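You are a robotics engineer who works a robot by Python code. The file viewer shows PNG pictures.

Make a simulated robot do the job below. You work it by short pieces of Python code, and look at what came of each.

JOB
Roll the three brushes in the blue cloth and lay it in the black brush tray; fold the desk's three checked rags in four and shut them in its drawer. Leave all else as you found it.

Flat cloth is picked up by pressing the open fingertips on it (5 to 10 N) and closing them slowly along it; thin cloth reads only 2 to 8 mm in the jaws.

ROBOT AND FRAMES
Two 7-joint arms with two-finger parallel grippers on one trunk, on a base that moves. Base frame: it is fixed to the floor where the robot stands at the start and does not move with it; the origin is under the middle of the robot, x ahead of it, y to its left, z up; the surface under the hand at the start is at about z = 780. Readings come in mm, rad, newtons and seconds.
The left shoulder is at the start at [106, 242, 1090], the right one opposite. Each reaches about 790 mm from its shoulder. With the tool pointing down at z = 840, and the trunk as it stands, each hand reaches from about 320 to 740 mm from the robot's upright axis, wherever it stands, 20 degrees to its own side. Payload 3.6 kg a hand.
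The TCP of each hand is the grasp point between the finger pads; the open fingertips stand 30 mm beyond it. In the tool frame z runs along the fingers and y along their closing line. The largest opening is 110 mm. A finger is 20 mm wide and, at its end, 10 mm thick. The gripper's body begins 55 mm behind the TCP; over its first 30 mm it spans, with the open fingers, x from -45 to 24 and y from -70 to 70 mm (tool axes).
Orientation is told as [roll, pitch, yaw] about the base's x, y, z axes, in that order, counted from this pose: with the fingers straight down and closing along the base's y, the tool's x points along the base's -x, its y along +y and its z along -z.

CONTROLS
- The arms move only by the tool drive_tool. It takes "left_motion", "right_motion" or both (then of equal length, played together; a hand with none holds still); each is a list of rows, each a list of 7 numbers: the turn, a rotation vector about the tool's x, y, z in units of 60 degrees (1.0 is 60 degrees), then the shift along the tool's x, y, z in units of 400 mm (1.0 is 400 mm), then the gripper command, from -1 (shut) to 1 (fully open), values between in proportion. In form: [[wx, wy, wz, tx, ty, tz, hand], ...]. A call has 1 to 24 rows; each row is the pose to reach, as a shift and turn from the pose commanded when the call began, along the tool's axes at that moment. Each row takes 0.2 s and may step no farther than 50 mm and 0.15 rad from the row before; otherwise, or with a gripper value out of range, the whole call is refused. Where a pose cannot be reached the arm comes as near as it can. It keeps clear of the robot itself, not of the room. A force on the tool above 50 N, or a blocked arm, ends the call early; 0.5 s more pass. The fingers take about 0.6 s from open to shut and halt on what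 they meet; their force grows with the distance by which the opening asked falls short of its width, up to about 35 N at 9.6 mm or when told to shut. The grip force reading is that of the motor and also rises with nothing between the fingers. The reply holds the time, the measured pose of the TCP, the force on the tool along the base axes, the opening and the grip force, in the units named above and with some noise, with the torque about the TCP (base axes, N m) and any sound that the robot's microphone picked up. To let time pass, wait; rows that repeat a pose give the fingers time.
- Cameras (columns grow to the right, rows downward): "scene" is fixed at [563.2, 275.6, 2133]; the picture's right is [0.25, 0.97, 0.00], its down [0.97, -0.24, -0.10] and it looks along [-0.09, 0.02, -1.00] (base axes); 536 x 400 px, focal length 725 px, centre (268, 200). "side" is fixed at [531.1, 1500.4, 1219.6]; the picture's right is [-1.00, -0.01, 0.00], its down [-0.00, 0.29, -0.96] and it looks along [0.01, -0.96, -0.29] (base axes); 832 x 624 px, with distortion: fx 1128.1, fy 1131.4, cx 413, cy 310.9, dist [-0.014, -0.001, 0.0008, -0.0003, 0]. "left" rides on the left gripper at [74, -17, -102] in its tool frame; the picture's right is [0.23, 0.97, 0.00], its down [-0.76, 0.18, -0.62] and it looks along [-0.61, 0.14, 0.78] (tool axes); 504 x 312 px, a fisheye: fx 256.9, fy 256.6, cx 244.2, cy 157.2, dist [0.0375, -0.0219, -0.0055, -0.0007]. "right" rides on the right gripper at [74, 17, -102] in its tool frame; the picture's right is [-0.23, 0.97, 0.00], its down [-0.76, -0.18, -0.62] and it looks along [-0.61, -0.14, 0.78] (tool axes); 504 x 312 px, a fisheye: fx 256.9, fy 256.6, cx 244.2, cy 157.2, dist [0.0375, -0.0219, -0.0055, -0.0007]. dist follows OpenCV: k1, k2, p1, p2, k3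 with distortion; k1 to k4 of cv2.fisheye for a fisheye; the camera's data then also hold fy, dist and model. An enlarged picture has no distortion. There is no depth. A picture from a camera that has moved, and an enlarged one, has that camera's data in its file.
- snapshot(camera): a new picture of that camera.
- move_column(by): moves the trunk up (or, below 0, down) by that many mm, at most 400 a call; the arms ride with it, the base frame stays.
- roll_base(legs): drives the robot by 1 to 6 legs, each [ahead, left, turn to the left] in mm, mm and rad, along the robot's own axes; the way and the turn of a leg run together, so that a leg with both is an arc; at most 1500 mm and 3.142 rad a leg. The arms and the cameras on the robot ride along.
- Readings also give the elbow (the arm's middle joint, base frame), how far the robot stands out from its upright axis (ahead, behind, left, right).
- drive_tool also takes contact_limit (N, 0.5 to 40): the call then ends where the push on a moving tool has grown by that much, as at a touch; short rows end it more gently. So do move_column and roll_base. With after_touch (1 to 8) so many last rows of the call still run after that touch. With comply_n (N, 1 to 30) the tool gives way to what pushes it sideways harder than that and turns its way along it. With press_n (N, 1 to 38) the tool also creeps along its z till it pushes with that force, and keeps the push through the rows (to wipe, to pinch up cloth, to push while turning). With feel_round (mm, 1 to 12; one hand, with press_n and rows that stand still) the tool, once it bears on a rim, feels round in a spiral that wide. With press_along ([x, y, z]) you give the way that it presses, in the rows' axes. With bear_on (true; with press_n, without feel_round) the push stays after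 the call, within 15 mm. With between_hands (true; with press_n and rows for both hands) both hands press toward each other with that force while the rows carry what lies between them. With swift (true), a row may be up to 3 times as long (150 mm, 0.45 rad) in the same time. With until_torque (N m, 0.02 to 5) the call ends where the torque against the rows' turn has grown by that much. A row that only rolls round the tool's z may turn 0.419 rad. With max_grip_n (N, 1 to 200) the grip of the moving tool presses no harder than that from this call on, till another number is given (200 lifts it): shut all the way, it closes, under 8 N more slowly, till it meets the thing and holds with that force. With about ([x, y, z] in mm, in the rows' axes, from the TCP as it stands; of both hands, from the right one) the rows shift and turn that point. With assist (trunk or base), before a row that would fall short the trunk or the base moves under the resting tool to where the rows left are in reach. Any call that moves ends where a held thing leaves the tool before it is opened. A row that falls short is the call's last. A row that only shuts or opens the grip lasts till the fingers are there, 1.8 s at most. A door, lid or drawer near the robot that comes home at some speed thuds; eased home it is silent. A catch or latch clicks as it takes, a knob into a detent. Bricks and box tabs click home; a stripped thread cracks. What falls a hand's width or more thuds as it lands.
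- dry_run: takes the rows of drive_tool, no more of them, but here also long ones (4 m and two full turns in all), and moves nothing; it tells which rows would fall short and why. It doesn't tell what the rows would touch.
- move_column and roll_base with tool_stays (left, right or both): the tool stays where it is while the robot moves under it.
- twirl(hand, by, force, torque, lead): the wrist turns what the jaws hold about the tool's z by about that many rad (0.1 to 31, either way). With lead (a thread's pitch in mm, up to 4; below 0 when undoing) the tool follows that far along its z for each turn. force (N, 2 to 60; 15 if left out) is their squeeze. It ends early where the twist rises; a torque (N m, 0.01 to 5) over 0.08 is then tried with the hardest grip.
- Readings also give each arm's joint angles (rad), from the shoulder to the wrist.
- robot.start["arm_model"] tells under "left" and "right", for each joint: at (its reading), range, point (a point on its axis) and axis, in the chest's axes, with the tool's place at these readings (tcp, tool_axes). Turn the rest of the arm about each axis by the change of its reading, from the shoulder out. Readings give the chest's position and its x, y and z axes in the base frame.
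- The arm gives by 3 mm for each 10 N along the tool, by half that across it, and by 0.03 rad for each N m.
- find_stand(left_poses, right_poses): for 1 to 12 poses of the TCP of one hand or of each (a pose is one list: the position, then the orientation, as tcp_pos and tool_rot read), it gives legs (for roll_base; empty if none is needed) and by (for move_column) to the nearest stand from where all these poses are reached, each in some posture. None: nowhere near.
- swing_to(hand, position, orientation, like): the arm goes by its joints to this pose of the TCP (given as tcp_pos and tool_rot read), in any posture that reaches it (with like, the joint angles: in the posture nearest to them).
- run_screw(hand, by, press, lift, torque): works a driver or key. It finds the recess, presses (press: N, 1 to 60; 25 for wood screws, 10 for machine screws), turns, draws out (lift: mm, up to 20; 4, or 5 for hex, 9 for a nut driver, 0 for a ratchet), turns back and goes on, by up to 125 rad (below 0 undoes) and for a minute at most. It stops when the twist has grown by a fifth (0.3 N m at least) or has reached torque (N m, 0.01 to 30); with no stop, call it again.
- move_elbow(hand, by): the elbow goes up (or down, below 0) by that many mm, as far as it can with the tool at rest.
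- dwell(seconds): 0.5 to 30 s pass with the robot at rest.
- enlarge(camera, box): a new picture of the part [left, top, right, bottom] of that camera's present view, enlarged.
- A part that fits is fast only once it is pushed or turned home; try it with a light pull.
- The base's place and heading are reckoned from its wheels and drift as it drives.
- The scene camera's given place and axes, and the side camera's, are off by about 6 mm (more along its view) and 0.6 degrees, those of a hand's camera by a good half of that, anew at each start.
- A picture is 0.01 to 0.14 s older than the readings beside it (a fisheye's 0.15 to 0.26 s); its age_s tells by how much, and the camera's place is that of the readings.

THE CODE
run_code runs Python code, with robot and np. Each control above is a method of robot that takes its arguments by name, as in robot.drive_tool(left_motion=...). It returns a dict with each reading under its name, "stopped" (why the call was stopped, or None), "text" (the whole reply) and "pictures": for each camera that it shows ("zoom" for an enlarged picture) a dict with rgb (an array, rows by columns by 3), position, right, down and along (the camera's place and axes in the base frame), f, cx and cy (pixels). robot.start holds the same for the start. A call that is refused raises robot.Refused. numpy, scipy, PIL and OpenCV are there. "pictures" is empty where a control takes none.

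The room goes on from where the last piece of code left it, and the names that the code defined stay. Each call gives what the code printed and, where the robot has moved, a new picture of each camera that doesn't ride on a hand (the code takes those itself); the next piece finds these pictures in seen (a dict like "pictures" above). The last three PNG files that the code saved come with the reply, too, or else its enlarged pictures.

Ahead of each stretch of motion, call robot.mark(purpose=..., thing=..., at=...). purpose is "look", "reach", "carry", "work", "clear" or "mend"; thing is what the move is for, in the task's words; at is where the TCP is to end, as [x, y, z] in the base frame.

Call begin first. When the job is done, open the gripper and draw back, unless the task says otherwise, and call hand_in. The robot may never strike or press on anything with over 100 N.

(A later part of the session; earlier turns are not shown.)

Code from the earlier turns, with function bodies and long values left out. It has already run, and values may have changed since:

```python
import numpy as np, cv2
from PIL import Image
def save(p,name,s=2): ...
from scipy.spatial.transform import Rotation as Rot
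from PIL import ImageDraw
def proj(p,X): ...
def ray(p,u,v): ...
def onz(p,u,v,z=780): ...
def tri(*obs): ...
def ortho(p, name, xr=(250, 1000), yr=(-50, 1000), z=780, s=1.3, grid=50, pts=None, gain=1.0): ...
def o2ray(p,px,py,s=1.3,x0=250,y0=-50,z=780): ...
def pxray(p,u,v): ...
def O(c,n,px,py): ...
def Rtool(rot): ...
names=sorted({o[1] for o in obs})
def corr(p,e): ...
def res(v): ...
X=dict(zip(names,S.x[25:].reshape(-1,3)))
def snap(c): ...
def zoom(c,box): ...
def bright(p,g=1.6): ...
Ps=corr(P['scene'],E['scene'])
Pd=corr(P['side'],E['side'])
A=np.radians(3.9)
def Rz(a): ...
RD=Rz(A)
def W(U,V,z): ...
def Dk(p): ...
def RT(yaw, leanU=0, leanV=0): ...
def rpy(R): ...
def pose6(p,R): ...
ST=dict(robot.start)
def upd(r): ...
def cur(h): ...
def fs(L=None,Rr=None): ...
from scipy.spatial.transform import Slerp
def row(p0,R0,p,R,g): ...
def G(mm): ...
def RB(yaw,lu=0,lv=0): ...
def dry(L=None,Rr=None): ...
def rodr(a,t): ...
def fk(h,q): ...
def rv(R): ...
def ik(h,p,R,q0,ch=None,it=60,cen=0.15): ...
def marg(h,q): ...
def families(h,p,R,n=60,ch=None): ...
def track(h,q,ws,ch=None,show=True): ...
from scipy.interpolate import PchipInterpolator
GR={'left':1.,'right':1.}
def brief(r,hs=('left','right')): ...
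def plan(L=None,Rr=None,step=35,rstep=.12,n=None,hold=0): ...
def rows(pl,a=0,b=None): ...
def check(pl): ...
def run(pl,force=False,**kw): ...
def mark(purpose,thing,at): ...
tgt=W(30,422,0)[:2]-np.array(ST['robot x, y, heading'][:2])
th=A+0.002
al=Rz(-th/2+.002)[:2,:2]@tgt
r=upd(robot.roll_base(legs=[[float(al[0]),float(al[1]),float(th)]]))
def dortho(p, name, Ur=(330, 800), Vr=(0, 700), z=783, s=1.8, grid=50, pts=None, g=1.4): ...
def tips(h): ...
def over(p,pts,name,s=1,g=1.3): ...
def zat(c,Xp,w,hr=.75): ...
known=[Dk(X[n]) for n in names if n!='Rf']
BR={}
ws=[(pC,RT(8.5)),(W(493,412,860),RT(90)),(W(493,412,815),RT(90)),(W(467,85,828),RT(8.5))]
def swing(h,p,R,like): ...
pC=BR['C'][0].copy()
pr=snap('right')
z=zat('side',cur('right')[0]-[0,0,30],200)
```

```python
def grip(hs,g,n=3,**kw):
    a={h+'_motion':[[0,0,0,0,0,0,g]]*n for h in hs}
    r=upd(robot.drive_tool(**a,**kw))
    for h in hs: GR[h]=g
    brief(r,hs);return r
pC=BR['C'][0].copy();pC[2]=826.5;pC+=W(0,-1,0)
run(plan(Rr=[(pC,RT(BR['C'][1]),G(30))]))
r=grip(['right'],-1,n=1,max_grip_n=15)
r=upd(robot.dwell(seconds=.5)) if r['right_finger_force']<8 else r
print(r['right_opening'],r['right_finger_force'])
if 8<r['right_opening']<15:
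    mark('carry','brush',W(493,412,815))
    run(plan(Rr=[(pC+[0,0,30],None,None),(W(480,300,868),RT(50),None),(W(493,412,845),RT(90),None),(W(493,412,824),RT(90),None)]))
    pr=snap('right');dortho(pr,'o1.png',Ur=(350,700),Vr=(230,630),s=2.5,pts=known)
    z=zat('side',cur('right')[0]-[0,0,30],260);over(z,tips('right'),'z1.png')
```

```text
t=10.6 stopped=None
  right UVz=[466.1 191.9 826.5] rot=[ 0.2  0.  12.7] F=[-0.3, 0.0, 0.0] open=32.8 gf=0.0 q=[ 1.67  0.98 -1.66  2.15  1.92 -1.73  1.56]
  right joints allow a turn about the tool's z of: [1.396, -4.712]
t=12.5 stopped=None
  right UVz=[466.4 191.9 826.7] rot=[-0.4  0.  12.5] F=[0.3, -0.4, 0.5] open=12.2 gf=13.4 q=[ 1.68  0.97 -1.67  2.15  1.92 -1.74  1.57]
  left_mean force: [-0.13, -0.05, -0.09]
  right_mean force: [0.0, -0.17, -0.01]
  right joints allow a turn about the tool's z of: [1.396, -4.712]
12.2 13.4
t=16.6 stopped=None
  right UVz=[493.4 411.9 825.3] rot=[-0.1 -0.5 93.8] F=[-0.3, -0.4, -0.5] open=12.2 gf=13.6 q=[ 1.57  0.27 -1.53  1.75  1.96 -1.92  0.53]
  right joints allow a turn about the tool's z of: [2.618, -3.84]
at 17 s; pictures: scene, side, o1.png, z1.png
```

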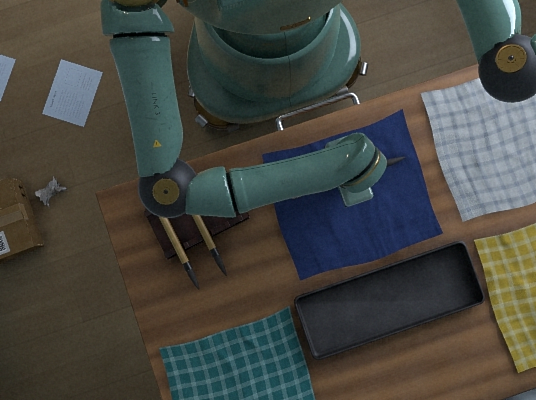

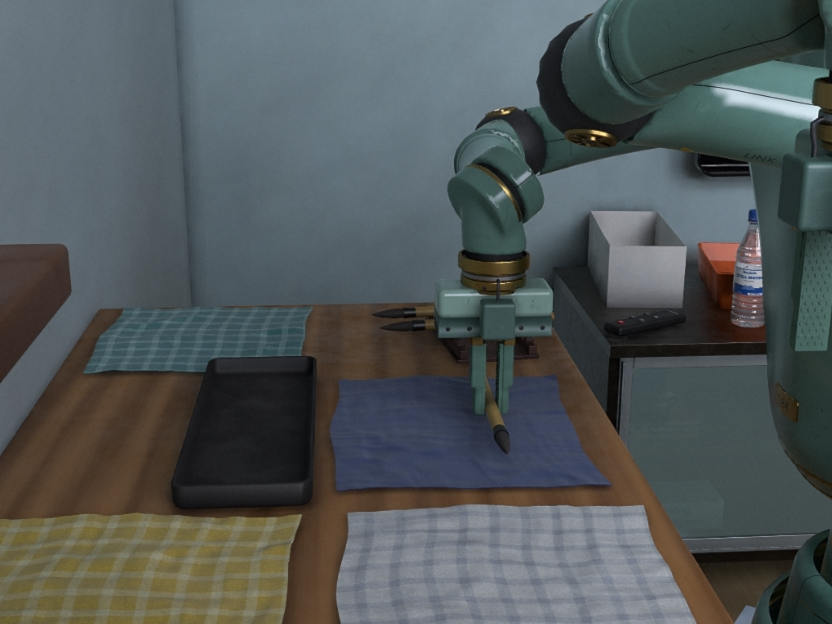

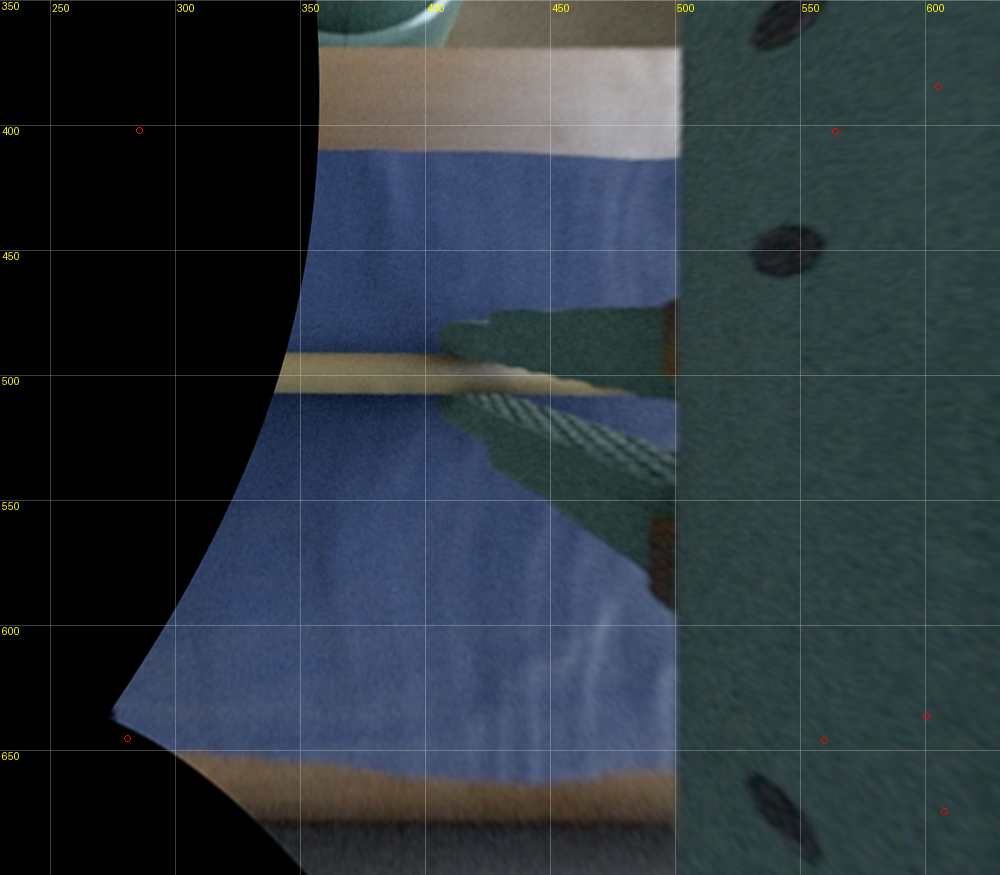

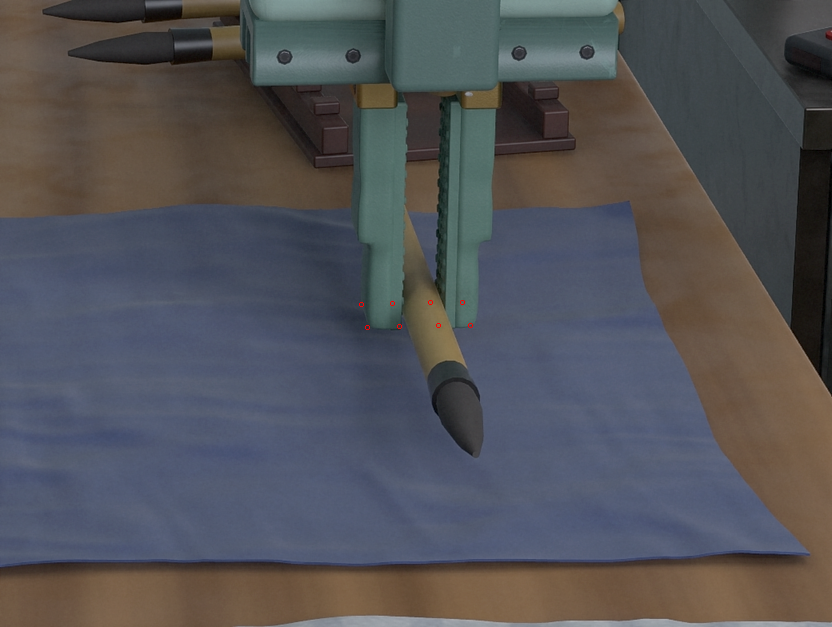

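```python
def down(hs,dz,lim=3,n=None,vec=None):
    kw={};n=n or int(np.ceil(dz/3))
    for h in hs:
        p0,R0=cur(h);kw[h+'_motion']=[row(p0,R0,p0+np.array([0,0,-dz*(i+1)/n]),R0,GR[h]) for i in range(n)]
    r=upd(robot.drive_tool(**kw,contact_limit=lim));brief(r,hs);return r
r=down(['right'],18,2.5)
z=zat('side',cur('right')[0]-[0,0,30],200);over(z,tips('right'),'z1.png')
```

```text
t=18.4 stopped=stopped in row 6 (right hand): the force on the tool changed by as much as was asked; the commanded pose now lies on the row's line, as far along as the tool got
  right UVz=[492.9 412.4 811.5] rot=[-0.1 -0.5 93.7] F=[-0.2, 0.0, 0.2] open=12.2 gf=13.8 q=[ 1.54  0.26 -1.54  1.74  1.92 -1.91  0.51]
  right joints allow a turn about the tool's z of: [2.618, -3.84]
  stopped in row 6 (right hand): the force on the tool changed by as much as was asked; the commanded pose now lies on the row's line, as far along as the tool got
at 18 s; pictures: scene, side, z1.png
```

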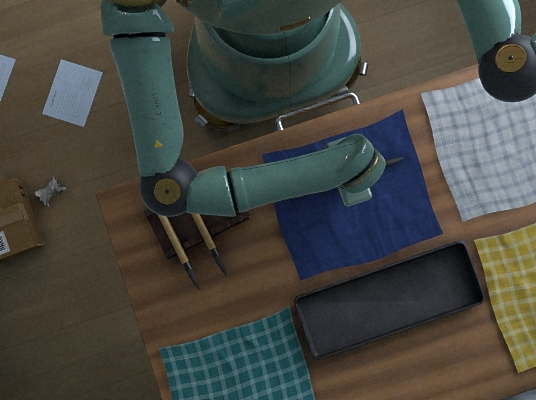

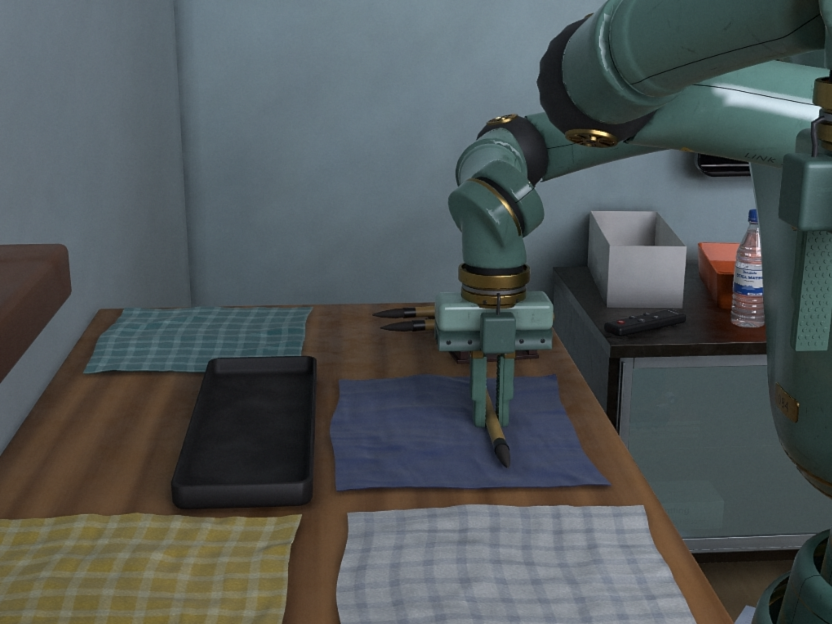

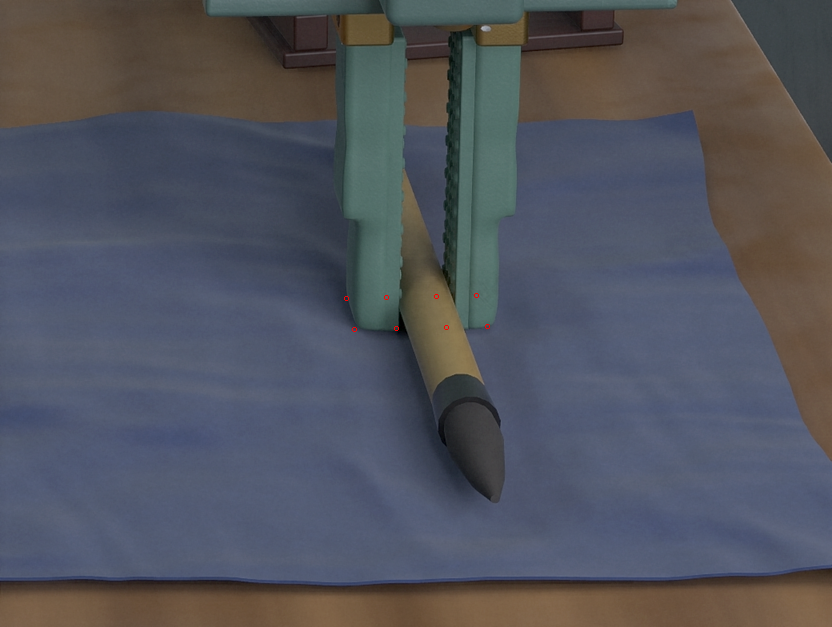

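```python
mark('clear','brush',W(493,412,860))
p,R=cur('right')
run({'right':[(p+[0,0,.7],R,G(20))]*2})
pB=BR['B'][0].copy();pB[2]=826.5;pB+=W(0,-1,0)
mark('reach','brush',pB)
run(plan(Rr=[(p+[0,0,30],R,G(22)),(W(485,290,875),RT(50),G(34)),(pB+[0,0,30],RT(BR['B'][1]),G(34)),(pB,None,G(30))]))
z=zat('side',W(493,420,790),260);over(z,[],'z1.png')
pr=snap('right');over(pr,[],'o1.png',1.5)
```

```text
t=19.2 stopped=None
  right UVz=[493.2 411.4 812. ] rot=[ 0.  -0.5 93.7] F=[0.2, 0.1, -0.2] open=20.2 gf=0.0 q=[ 1.54  0.27 -1.54  1.74  1.92 -1.91  0.51]
  right joints allow a turn about the tool's z of: [2.618, -3.84]
t=23.2 stopped=None
  right UVz=[475.8 137.2 827.1] rot=[-0.4  0.1 12.4] F=[0.0, -0.1, 0.1] open=30.2 gf=0.0 q=[ 1.68  1.11 -1.66  2.1   1.93 -1.71  1.38]
  right joints allow a turn about the tool's z of: [1.571, -4.538]
at 23 s; pictures: scene, side, z1.png, o1.png
```

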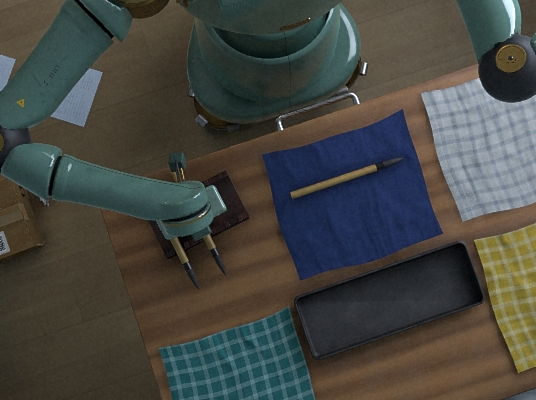

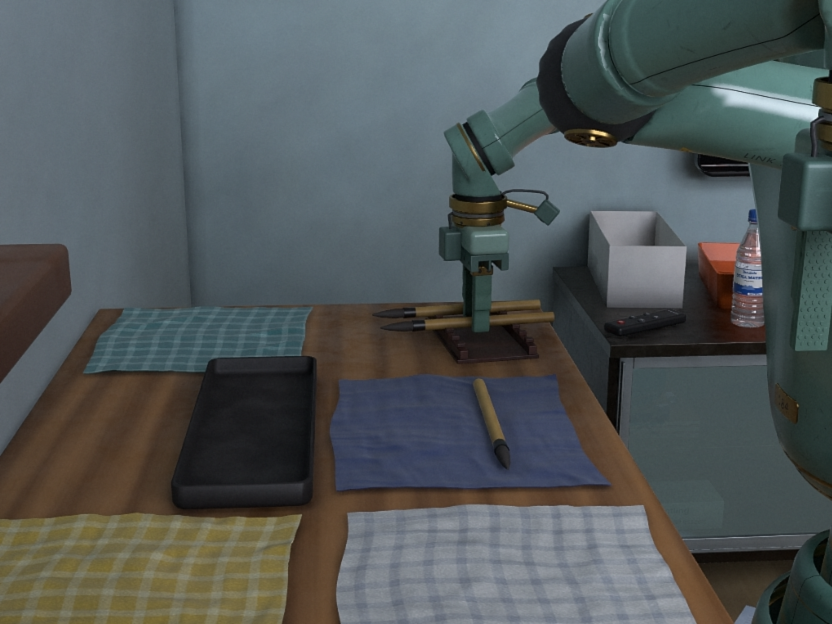

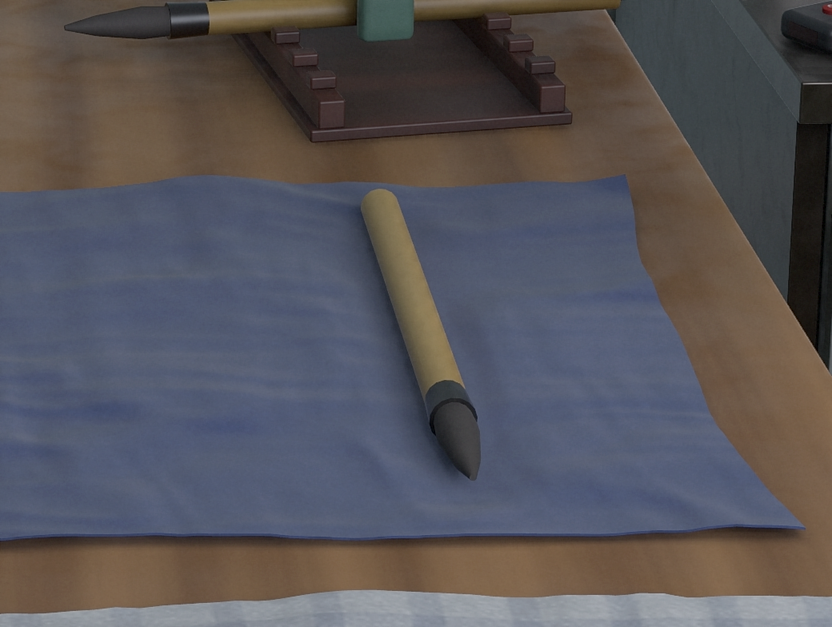

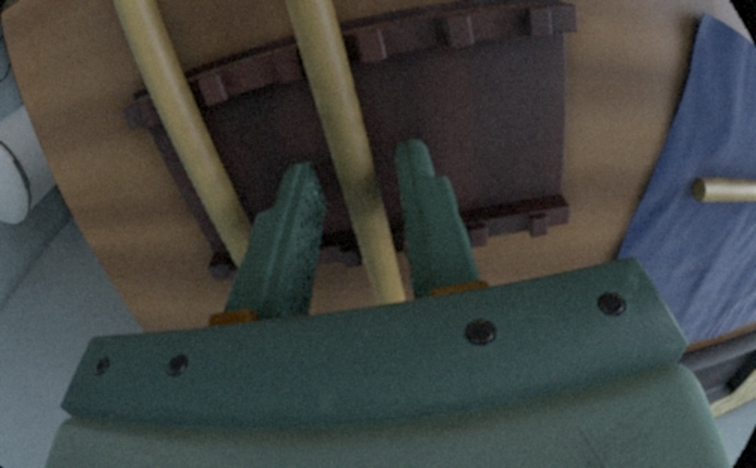

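```python
zs=zat('scene',W(520,423,785),240);dortho(zs,'o1.png',Ur=(350,700),Vr=(230,630),s=2.5,z=785)
r=grip(['right'],-1,n=1,max_grip_n=15)
if 8<r['right_opening']<15:
    mark('carry','brush',W(522.5,412,812))
    run(plan(Rr=[(pB+[0,0,30],None,None),(W(500,290,870),RT(50),None),(W(522.5,412,848),RT(90),None),(W(522.5,412,813),RT(90),None)]))
    z=zat('side',cur('right')[0]-[0,0,30],200);over(z,tips('right'),'z1.png')
```

```text
t=24.8 stopped=None
  right UVz=[475.9 137.7 828.1] rot=[-0.3  0.3 12.4] F=[-0.2, -0.2, -0.2] open=12.2 gf=12.4 q=[ 1.69  1.11 -1.66  2.1   1.94 -1.72  1.38]
  left_mean force: [-0.02, -0.17, -0.09]
  right_mean force: [-0.09, -0.04, -0.08]
  right joints allow a turn about the tool's z of: [1.571, -4.538]
t=28.7 stopped=None
  right UVz=[522.4 412.4 813.3] rot=[-0.2  0.1 93.8] F=[-0.5, 0.1, -0.6] open=12.2 gf=13.0 q=[ 1.55  0.24 -1.52  1.62  1.93 -1.91  0.42]
  right joints allow a turn about the tool's z of: [3.316, -3.665]
at 29 s; pictures: scene, side, o1.png, z1.png
```

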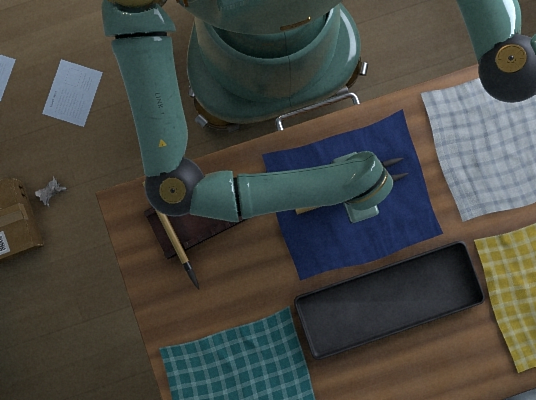

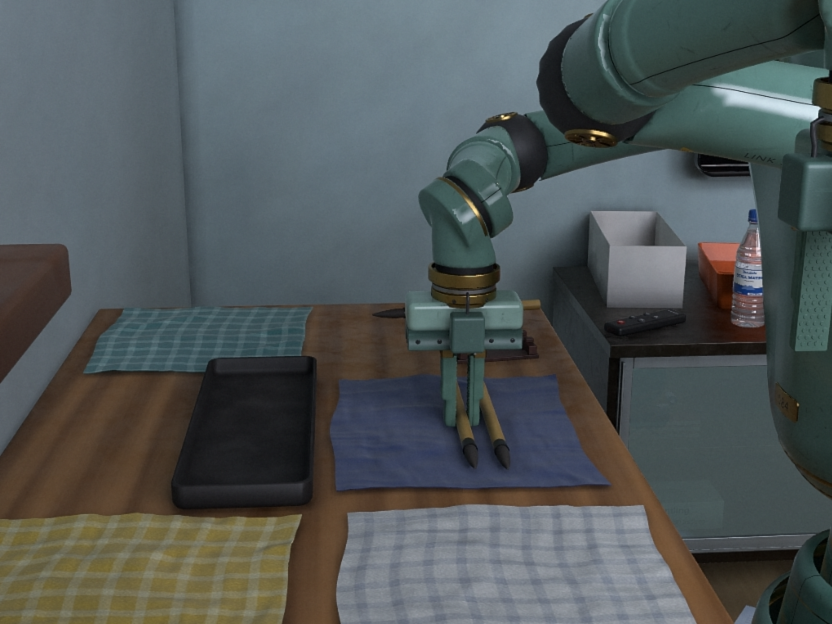

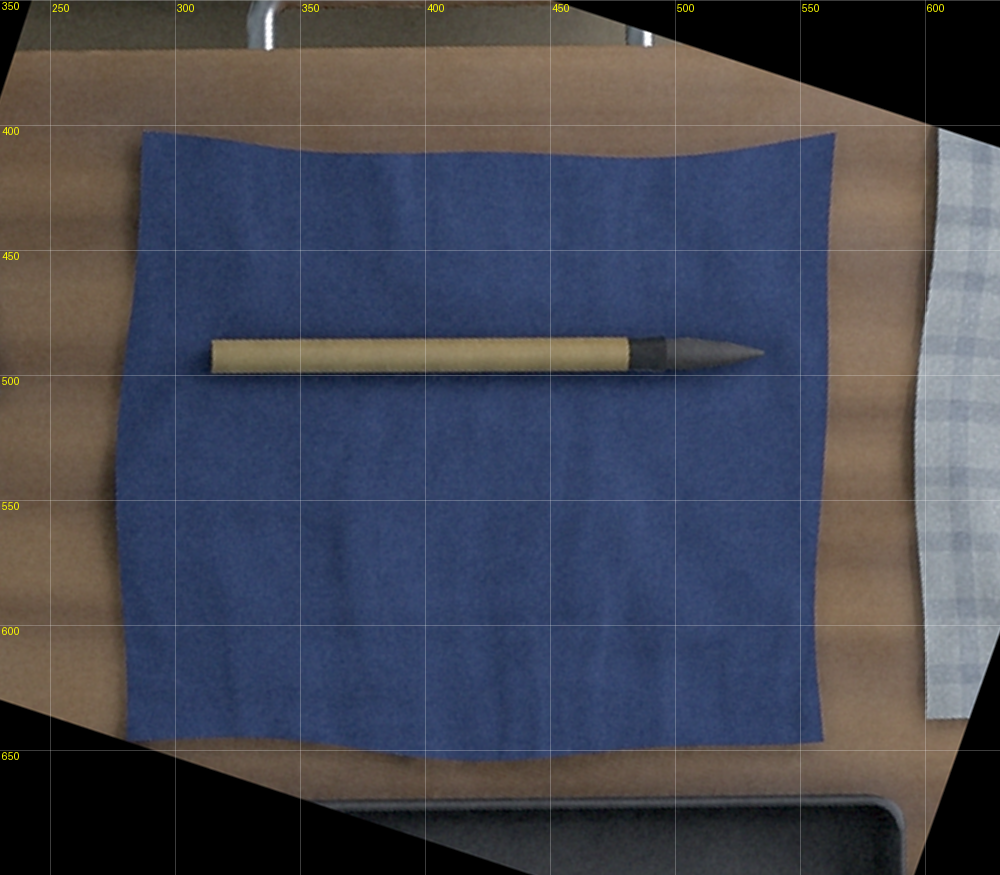

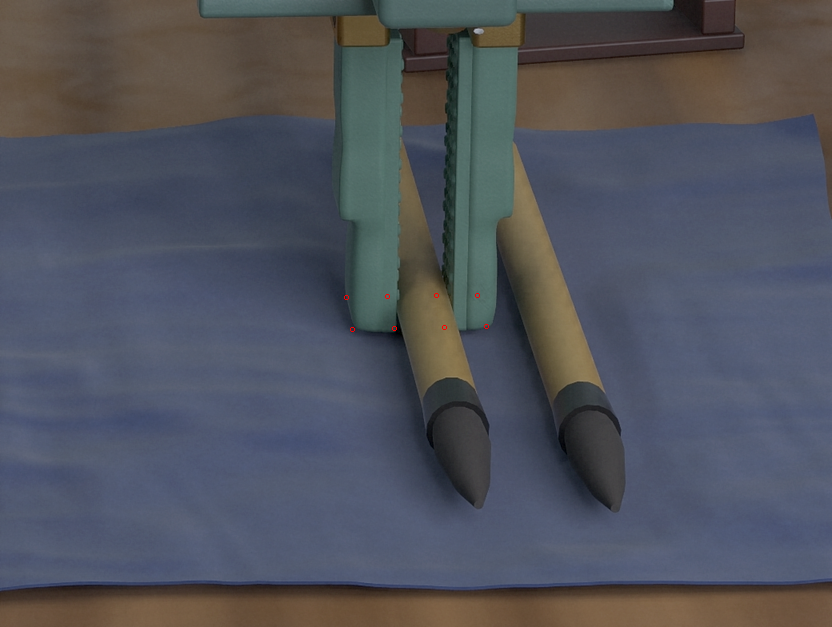

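```python
mark('clear','brush',W(522.5,412,850))
p,R=cur('right')
run({'right':[(p+[0,0,-.5],R,G(18))]*2})
pA=BR['A'][0].copy();pA[2]=827;pA+=W(0,-1,0)
mark('reach','brush',pA)
run(plan(Rr=[(p+[0,0,30],R,G(18)),(W(503,260,875),RT(50),G(34)),(pA+[0,0,30],RT(BR['A'][1]),G(34)),(pA,None,G(30))]))
zs=zat('scene',W(520,423,785),240);dortho(zs,'o1.png',Ur=(350,700),Vr=(230,630),s=2.5,z=787)
pr=snap('right');over(pr,[],'o2.png',1.5)
```

```text
t=29.4 stopped=None
  right UVz=[522.7 412.  812.6] rot=[-0.1  0.1 93.8] F=[-0.4, 0.0, -0.1] open=18.0 gf=0.1 q=[ 1.55  0.24 -1.52  1.62  1.93 -1.91  0.41]
  right joints allow a turn about the tool's z of: [3.316, -3.665]
t=33.4 stopped=None
  right UVz=[485.   81.6 825.9] rot=[ 0.3  0.  12.3] F=[0.0, 0.1, -0.4] open=30.6 gf=0.0 q=[ 1.64  1.23 -1.6   2.02  1.94 -1.69  1.17]
  right joints allow a turn about the tool's z of: [1.745, -4.189]
at 33 s; pictures: scene, side, o1.png, o2.png
```

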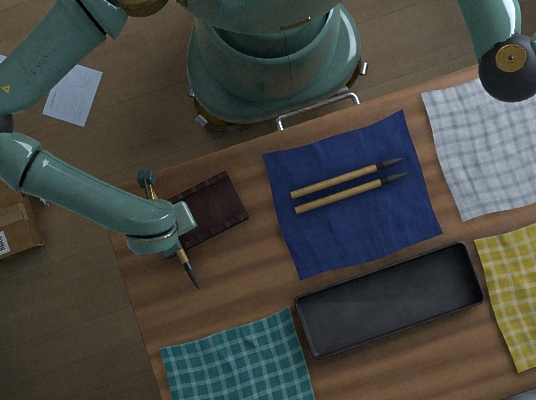

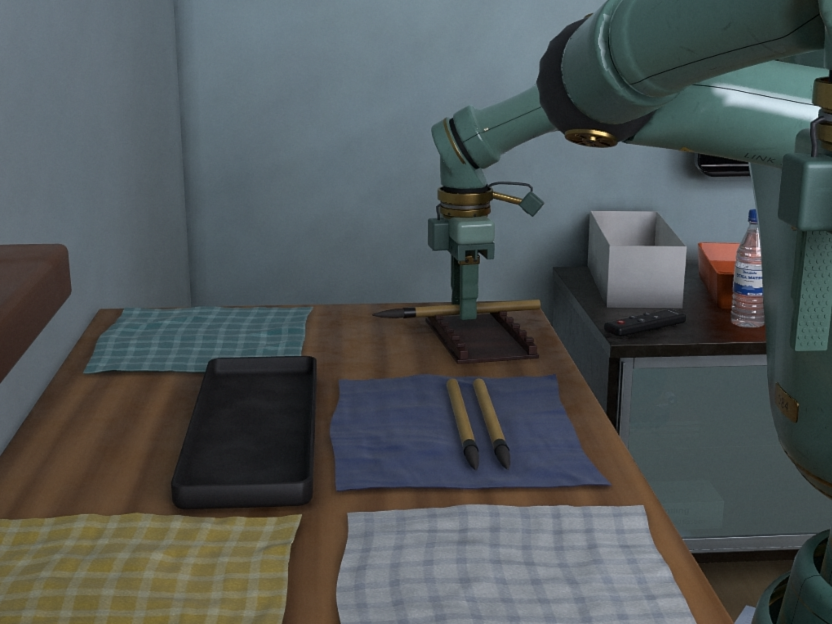

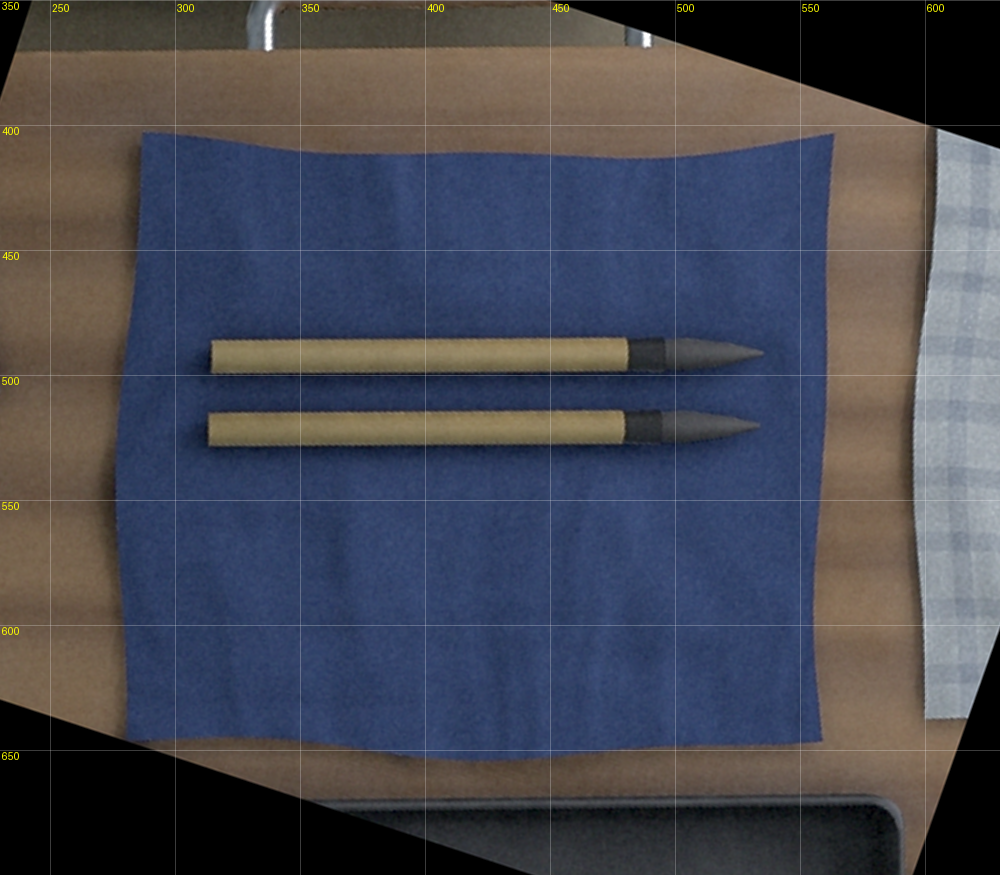

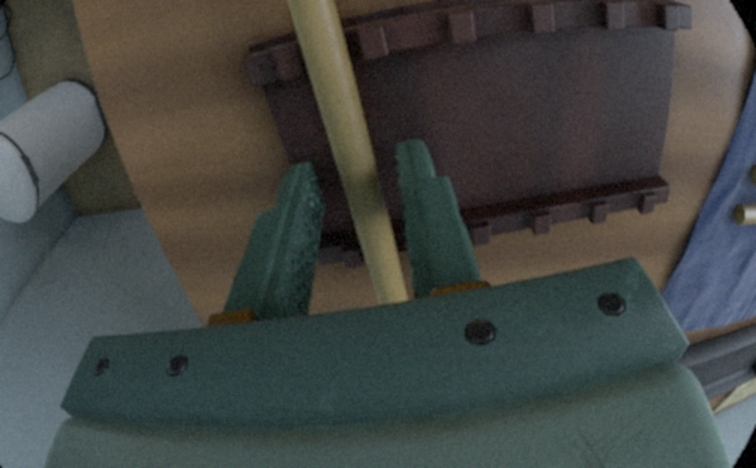

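```python
p,R=cur('right')
r=upd(robot.drive_tool(right_motion=[row(p,R,p+[0,.8,1.5],R,-1)]*2,max_grip_n=15));GR['right']=-1;brief(r,['right'])
if 8<r['right_opening']<15:
    mark('carry','brush',W(507.7,412,826.5))
    run(plan(Rr=[(pA+[0,0,30],None,None),(W(497,260,872),RT(50),None),(W(507.7,412,855),RT(90),None),(W(507.7,412,826.5),RT(90),None)]))
    z=zat('side',cur('right')[0]-[0,0,30],200);over(z,[],'z1.png')
```

```text
t=34.3 stopped=None
  right UVz=[485.   82.6 827.1] rot=[ 0.2  0.1 12.3] F=[0.0, -0.3, -0.1] open=14.4 gf=0.2 q=[ 1.64  1.23 -1.6   2.02  1.95 -1.7   1.17]
  right joints allow a turn about the tool's z of: [1.745, -4.189]
t=38.2 stopped=None
  right UVz=[507.4 412.7 827.3] rot=[ 0.  -0.1 93.6] F=[-0.2, 0.1, -0.5] open=12.2 gf=13.3 q=[ 1.59  0.25 -1.54  1.69  1.97 -1.92  0.48]
  right joints allow a turn about the tool's z of: [3.316, -3.84]
at 38 s; pictures: scene, side, z1.png
```

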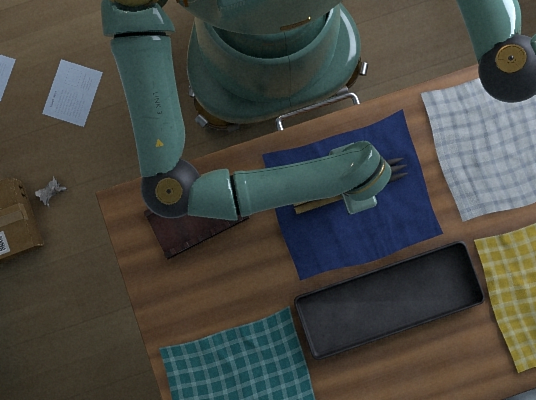

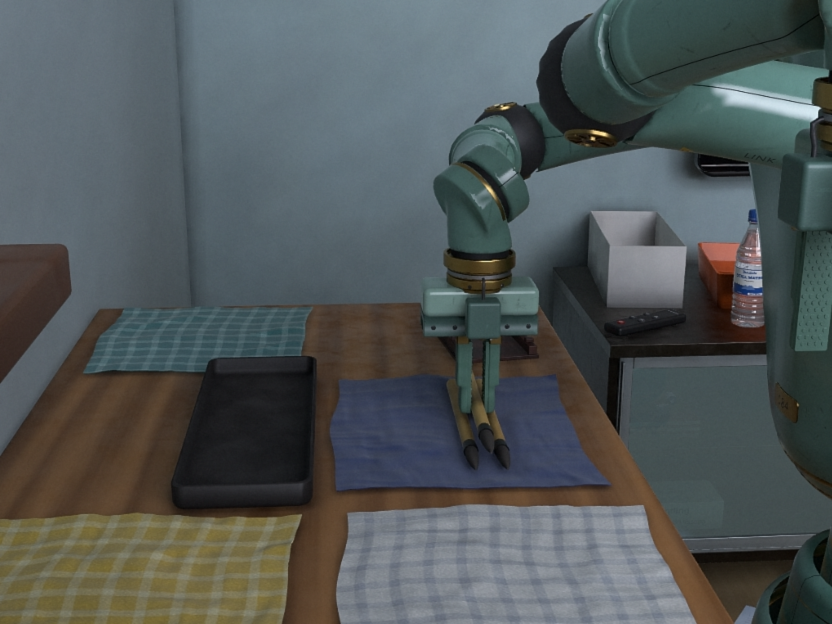

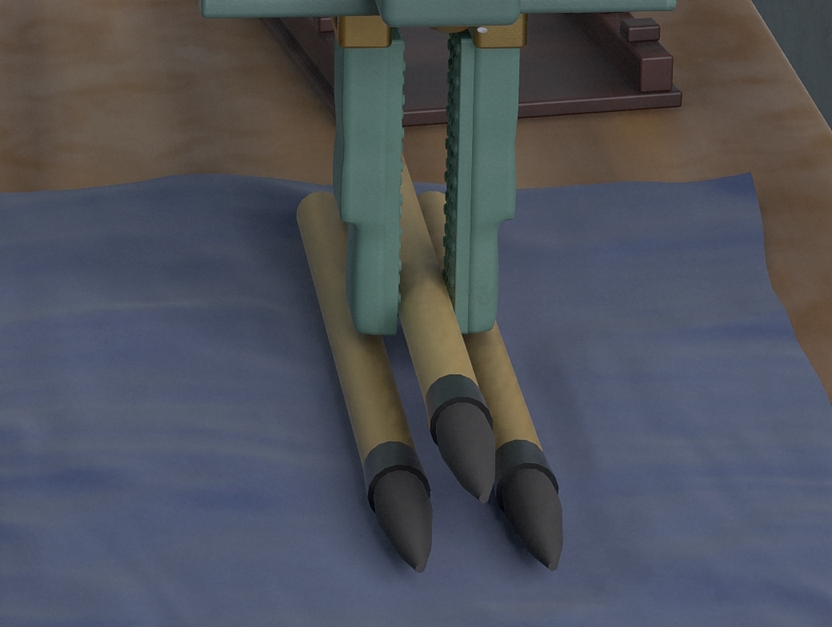

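```python
mark('clear','brush',W(507.7,412,850))
p,R=cur('right')
run({'right':[(p+[0,0,-1.5],R,-1.),(p+[0,0,-2],R,G(18)),(p+[0,0,-2],R,G(18))]})
mark('reach','blue cloth',W(429.5,325,812))
run(plan(Rr=[(p+[0,0,18],R,G(22)),(W(460,360,850),RT(90),G(36)),(W(429.5,325,826),RT(90),G(36))]))
ws=[(W(433,523,900),RT(-90)),(W(433,523,812),RT(-90)),(W(530,523,830),RT(-90,-40)),(W(625,523,812),RT(-90)),(W(440,523,830),RT(-90,35))]
for q,el in families('left',*ws[0]):
    print(q.round(2),el.round(0));track('left',q,ws)
z=zat('side',W(493,420,790),260);over(z,[],'z1.png')
```

```text
t=39.1 stopped=None
  right UVz=[507.3 412.3 825.6] rot=[ 0.  -0.1 93.8] F=[-0.2, -0.2, 0.1] open=18.0 gf=0.0 q=[ 1.59  0.25 -1.54  1.69  1.96 -1.91  0.48]
  right joints allow a turn about the tool's z of: [3.316, -3.84]
t=40.7 stopped=None
  right UVz=[429.4 324.4 826. ] rot=[-0.2 -0.2 93.9] F=[-0.1, 0.0, -0.1] open=36.0 gf=0.0 q=[ 1.56  0.58 -1.57  2.17  1.93 -1.92  0.64]
  right joints allow a turn about the tool's z of: [2.443, -4.014]
[ 1.92  0.58 -1.68  2.19  2.16 -1.78  0.59] [ 358.  837. 1116.]
    [396. 551. 900.] [ 1.92  0.58 -1.68  2.19  2.16 -1.78  0.59] err 0.0 elbow [ 358.  837. 1116.]
    [396. 551. 812.] [ 1.64  0.57 -1.7   2.14  1.87 -1.77  0.57] err 0.0 elbow [ 355.  835. 1039.]
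    [493. 558. 830.] [ 1.63  0.25 -1.64  1.07  2.84 -2.35  0.17] err 7.8 elbow [ 392.  742. 1032.]
    [588. 564. 812.] [ 1.55  0.33 -1.44  1.29  1.92 -1.88 -0.03] err 0.0 elbow [ 382.  767. 1016.]
    [403. 552. 830.] [ 1.58  0.53 -1.82  2.44  1.33 -2.13  1.09] err 0.0 elbow [ 357.  825. 1019.]
[ 1.83  0.58 -1.59  2.19 -2.17  1.89  2.58] [ 359.  838. 1095.]
    [396. 551. 900.] [ 1.84  0.58 -1.6   2.19 -2.16  1.88  2.58] err 0.0 elbow [ 359.  838. 1096.]
    [396. 551. 812.] [ 1.62  0.58 -1.67  2.14 -2.38  1.79  2.6 ] err 0.0 elbow [ 354.  836. 1034.]
    [493. 558. 830.] [ 1.76  0.23 -1.91  1.07 -1.68  2.15  1.62] err 0.0 elbow [ 398.  736. 1065.]
    [588. 564. 812.] [ 1.77  0.32 -1.8   1.29 -2.01  1.58  2.07] err 0.0 elbow [ 391.  765. 1071.]
    [403. 552. 830.] [ 1.86  0.45 -2.06  2.45 -2.84  1.88  2.98] err 72.0 elbow [ 377.  804. 1092.]
at 41 s; pictures: scene, side, z1.png
```

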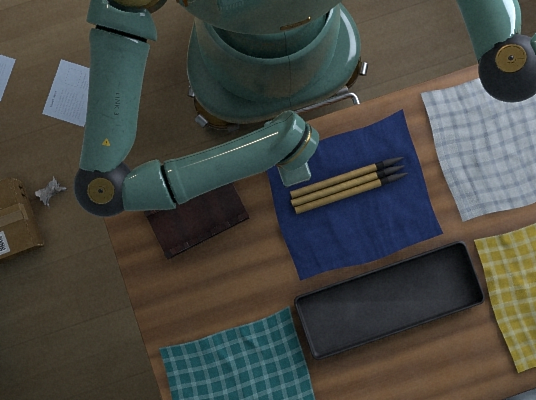

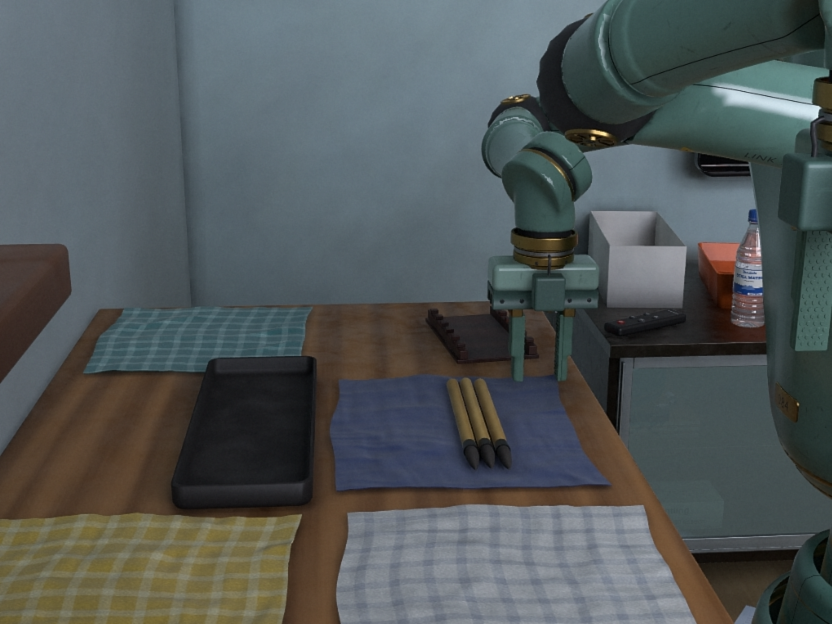

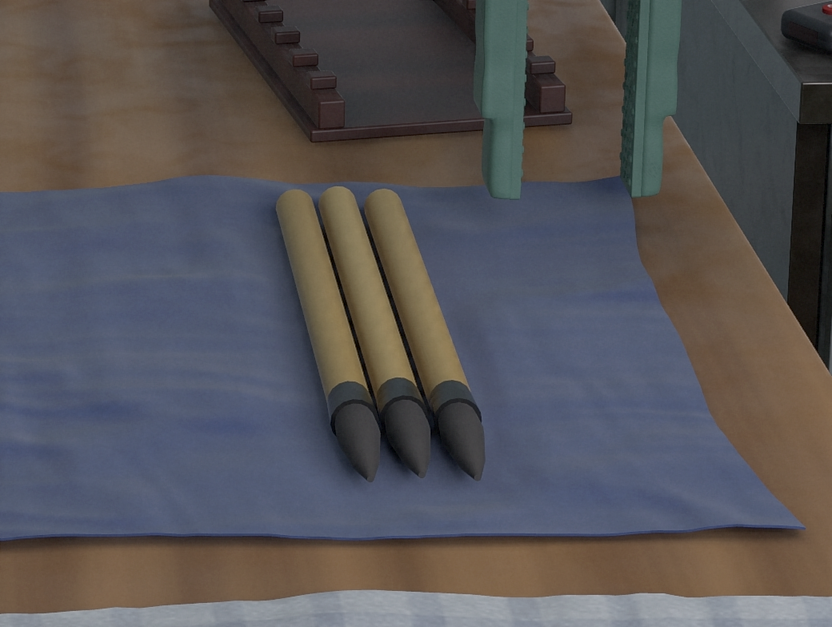

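```python
mark('reach','blue cloth',W(433,523,812))
try:
    swing('left',W(433,523,900),RT(-90),[1.92,.58,-1.68,2.19,2.16,-1.78,.59])
    run(plan(L=[(W(433,523,826),RT(-90),G(36))]))
    z=zat('side',W(450,470,800),260);over(z,tips('left')+tips('right'),'z1.png')
    pl=snap('left');over(pl,tips('left'),'o1.png',2);pr=snap('right');over(pr,tips('right'),'o2.png',2)
except robot.Refused as e: print('refused',e)
```

```text
t=47.1 stopped=None
  left UVz=[433.2 522.7 899.8] rot=[  0.1   0.1 -86.2] F=[-0.2, -0.3, 0.1] open=110.2 gf=0.1 q=[ 1.94  0.57 -1.7   2.19  2.16 -1.76  0.58]
t=48.4 stopped=None
  left UVz=[433.2 522.5 825.8] rot=[ -0.2   0.  -86.1] F=[-0.1, -0.3, 0.3] open=35.6 gf=0.1 q=[ 1.76  0.56 -1.77  2.16  1.92 -1.69  0.56]
  left joints allow a turn about the tool's z of: [4.014, -2.618]
at 48 s; pictures: scene, side, z1.png, o1.png, o2.png
```

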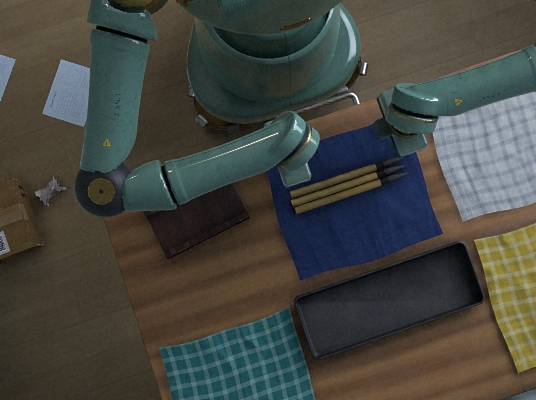

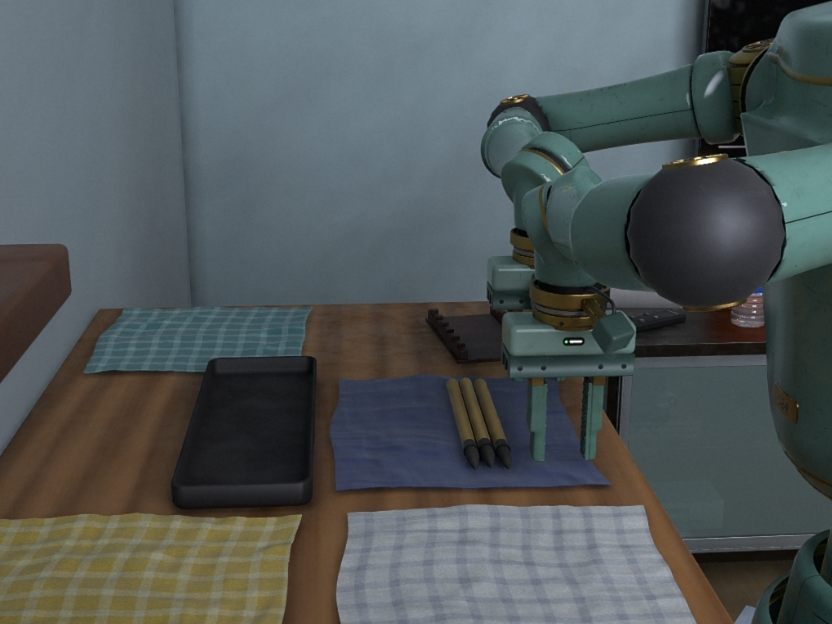

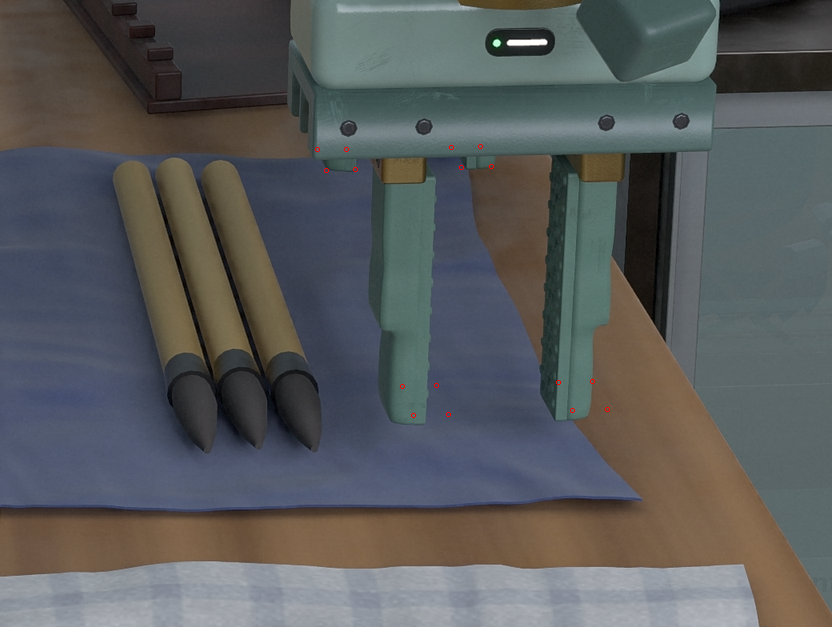

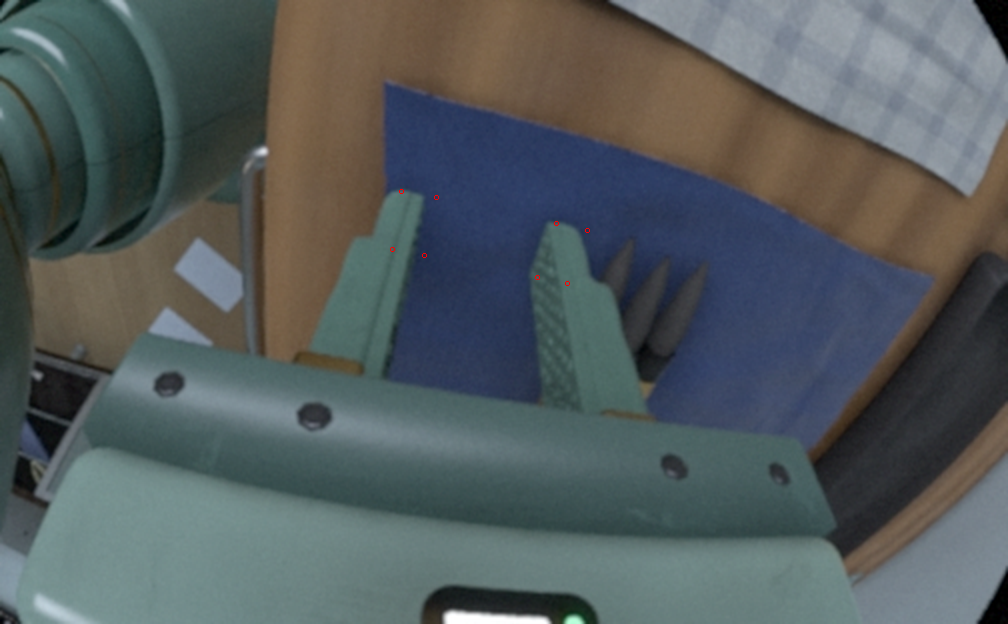

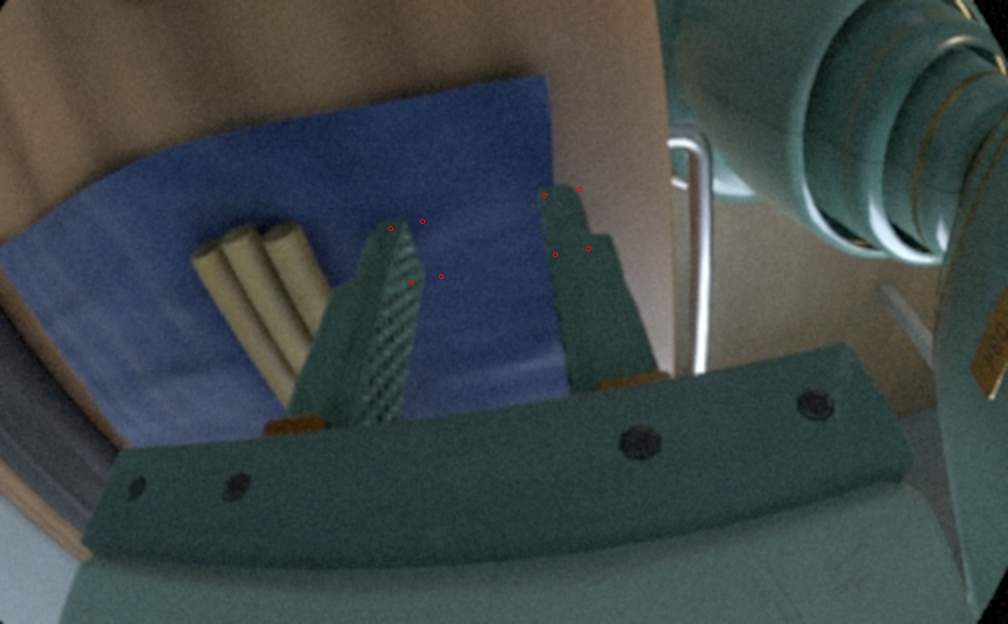

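```python
def pinch(hs,o0,press=7,n0=5,n=10,o1=0,**kw):
    gs=[G(o0)]*n0+[G(o0+(o1-o0)*(i+1)/n) for i in range(n)]+[G(o1)]*2
    a={h+'_motion':[[0,0,0,0,0,0,g] for g in gs] for h in hs}
    r=upd(robot.drive_tool(**a,press_n=press,**kw))
    for h in hs: GR[h]=G(o1)
    brief(r,hs);return r
run(plan(L=[(W(430,523,816.5),RT(-90),None)],Rr=[(W(431.5,325,814),RT(90),None)]))
mark('work','blue cloth',W(431,424,811))
r=pinch(['left','right'],36,max_grip_n=200)
z=zat('side',W(450,470,800),260);over(z,[],'z1.png')
pl=snap('left');over(pl,[],'o1.png',2);pr=snap('right');over(pr,[],'o2.png',2)
```

```text
t=49.4 stopped=None
  left UVz=[430.1 523.4 816.6] rot=[ -0.2  -0.1 -86.1] F=[0.0, -0.2, 0.4] open=35.6 gf=0.0 q=[ 1.74  0.56 -1.78  2.16  1.88 -1.68  0.56]
  right UVz=[431.3 324.7 813.7] rot=[-0.1 -0.1 93.9] F=[-0.2, -0.1, 0.0] open=36.0 gf=0.1 q=[ 1.54  0.57 -1.58  2.15  1.9  -1.91  0.62]
  left joints allow a turn about the tool's z of: [4.014, -2.618]
  right joints allow a turn about the tool's z of: [2.443, -4.014]
t=58.7 stopped=None
  left UVz=[429.7 523.3 812.3] rot=[ -0.2  -0.3 -85.8] F=[-0.2, 0.0, 5.8] open=1.8 gf=13.8 q=[ 1.72  0.56 -1.78  2.15  1.87 -1.67  0.56]
  right UVz=[431.3 325.2 811.4] rot=[ 0.1 -0.2 93.9] F=[-0.6, 0.8, 8.6] open=4.3 gf=10.4 q=[ 1.53  0.57 -1.58  2.14  1.9  -1.9   0.61]
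  left_mean force: [-0.44, 0.1, 6.6]
  right_mean force: [-0.5, 0.12, 6.75]
  left joints allow a turn about the tool's z of: [3.665, -2.443]
  right joints allow a turn about the tool's z of: [2.443, -4.014]
at 59 s; pictures: scene, side, z1.png, o1.png, o2.png
```

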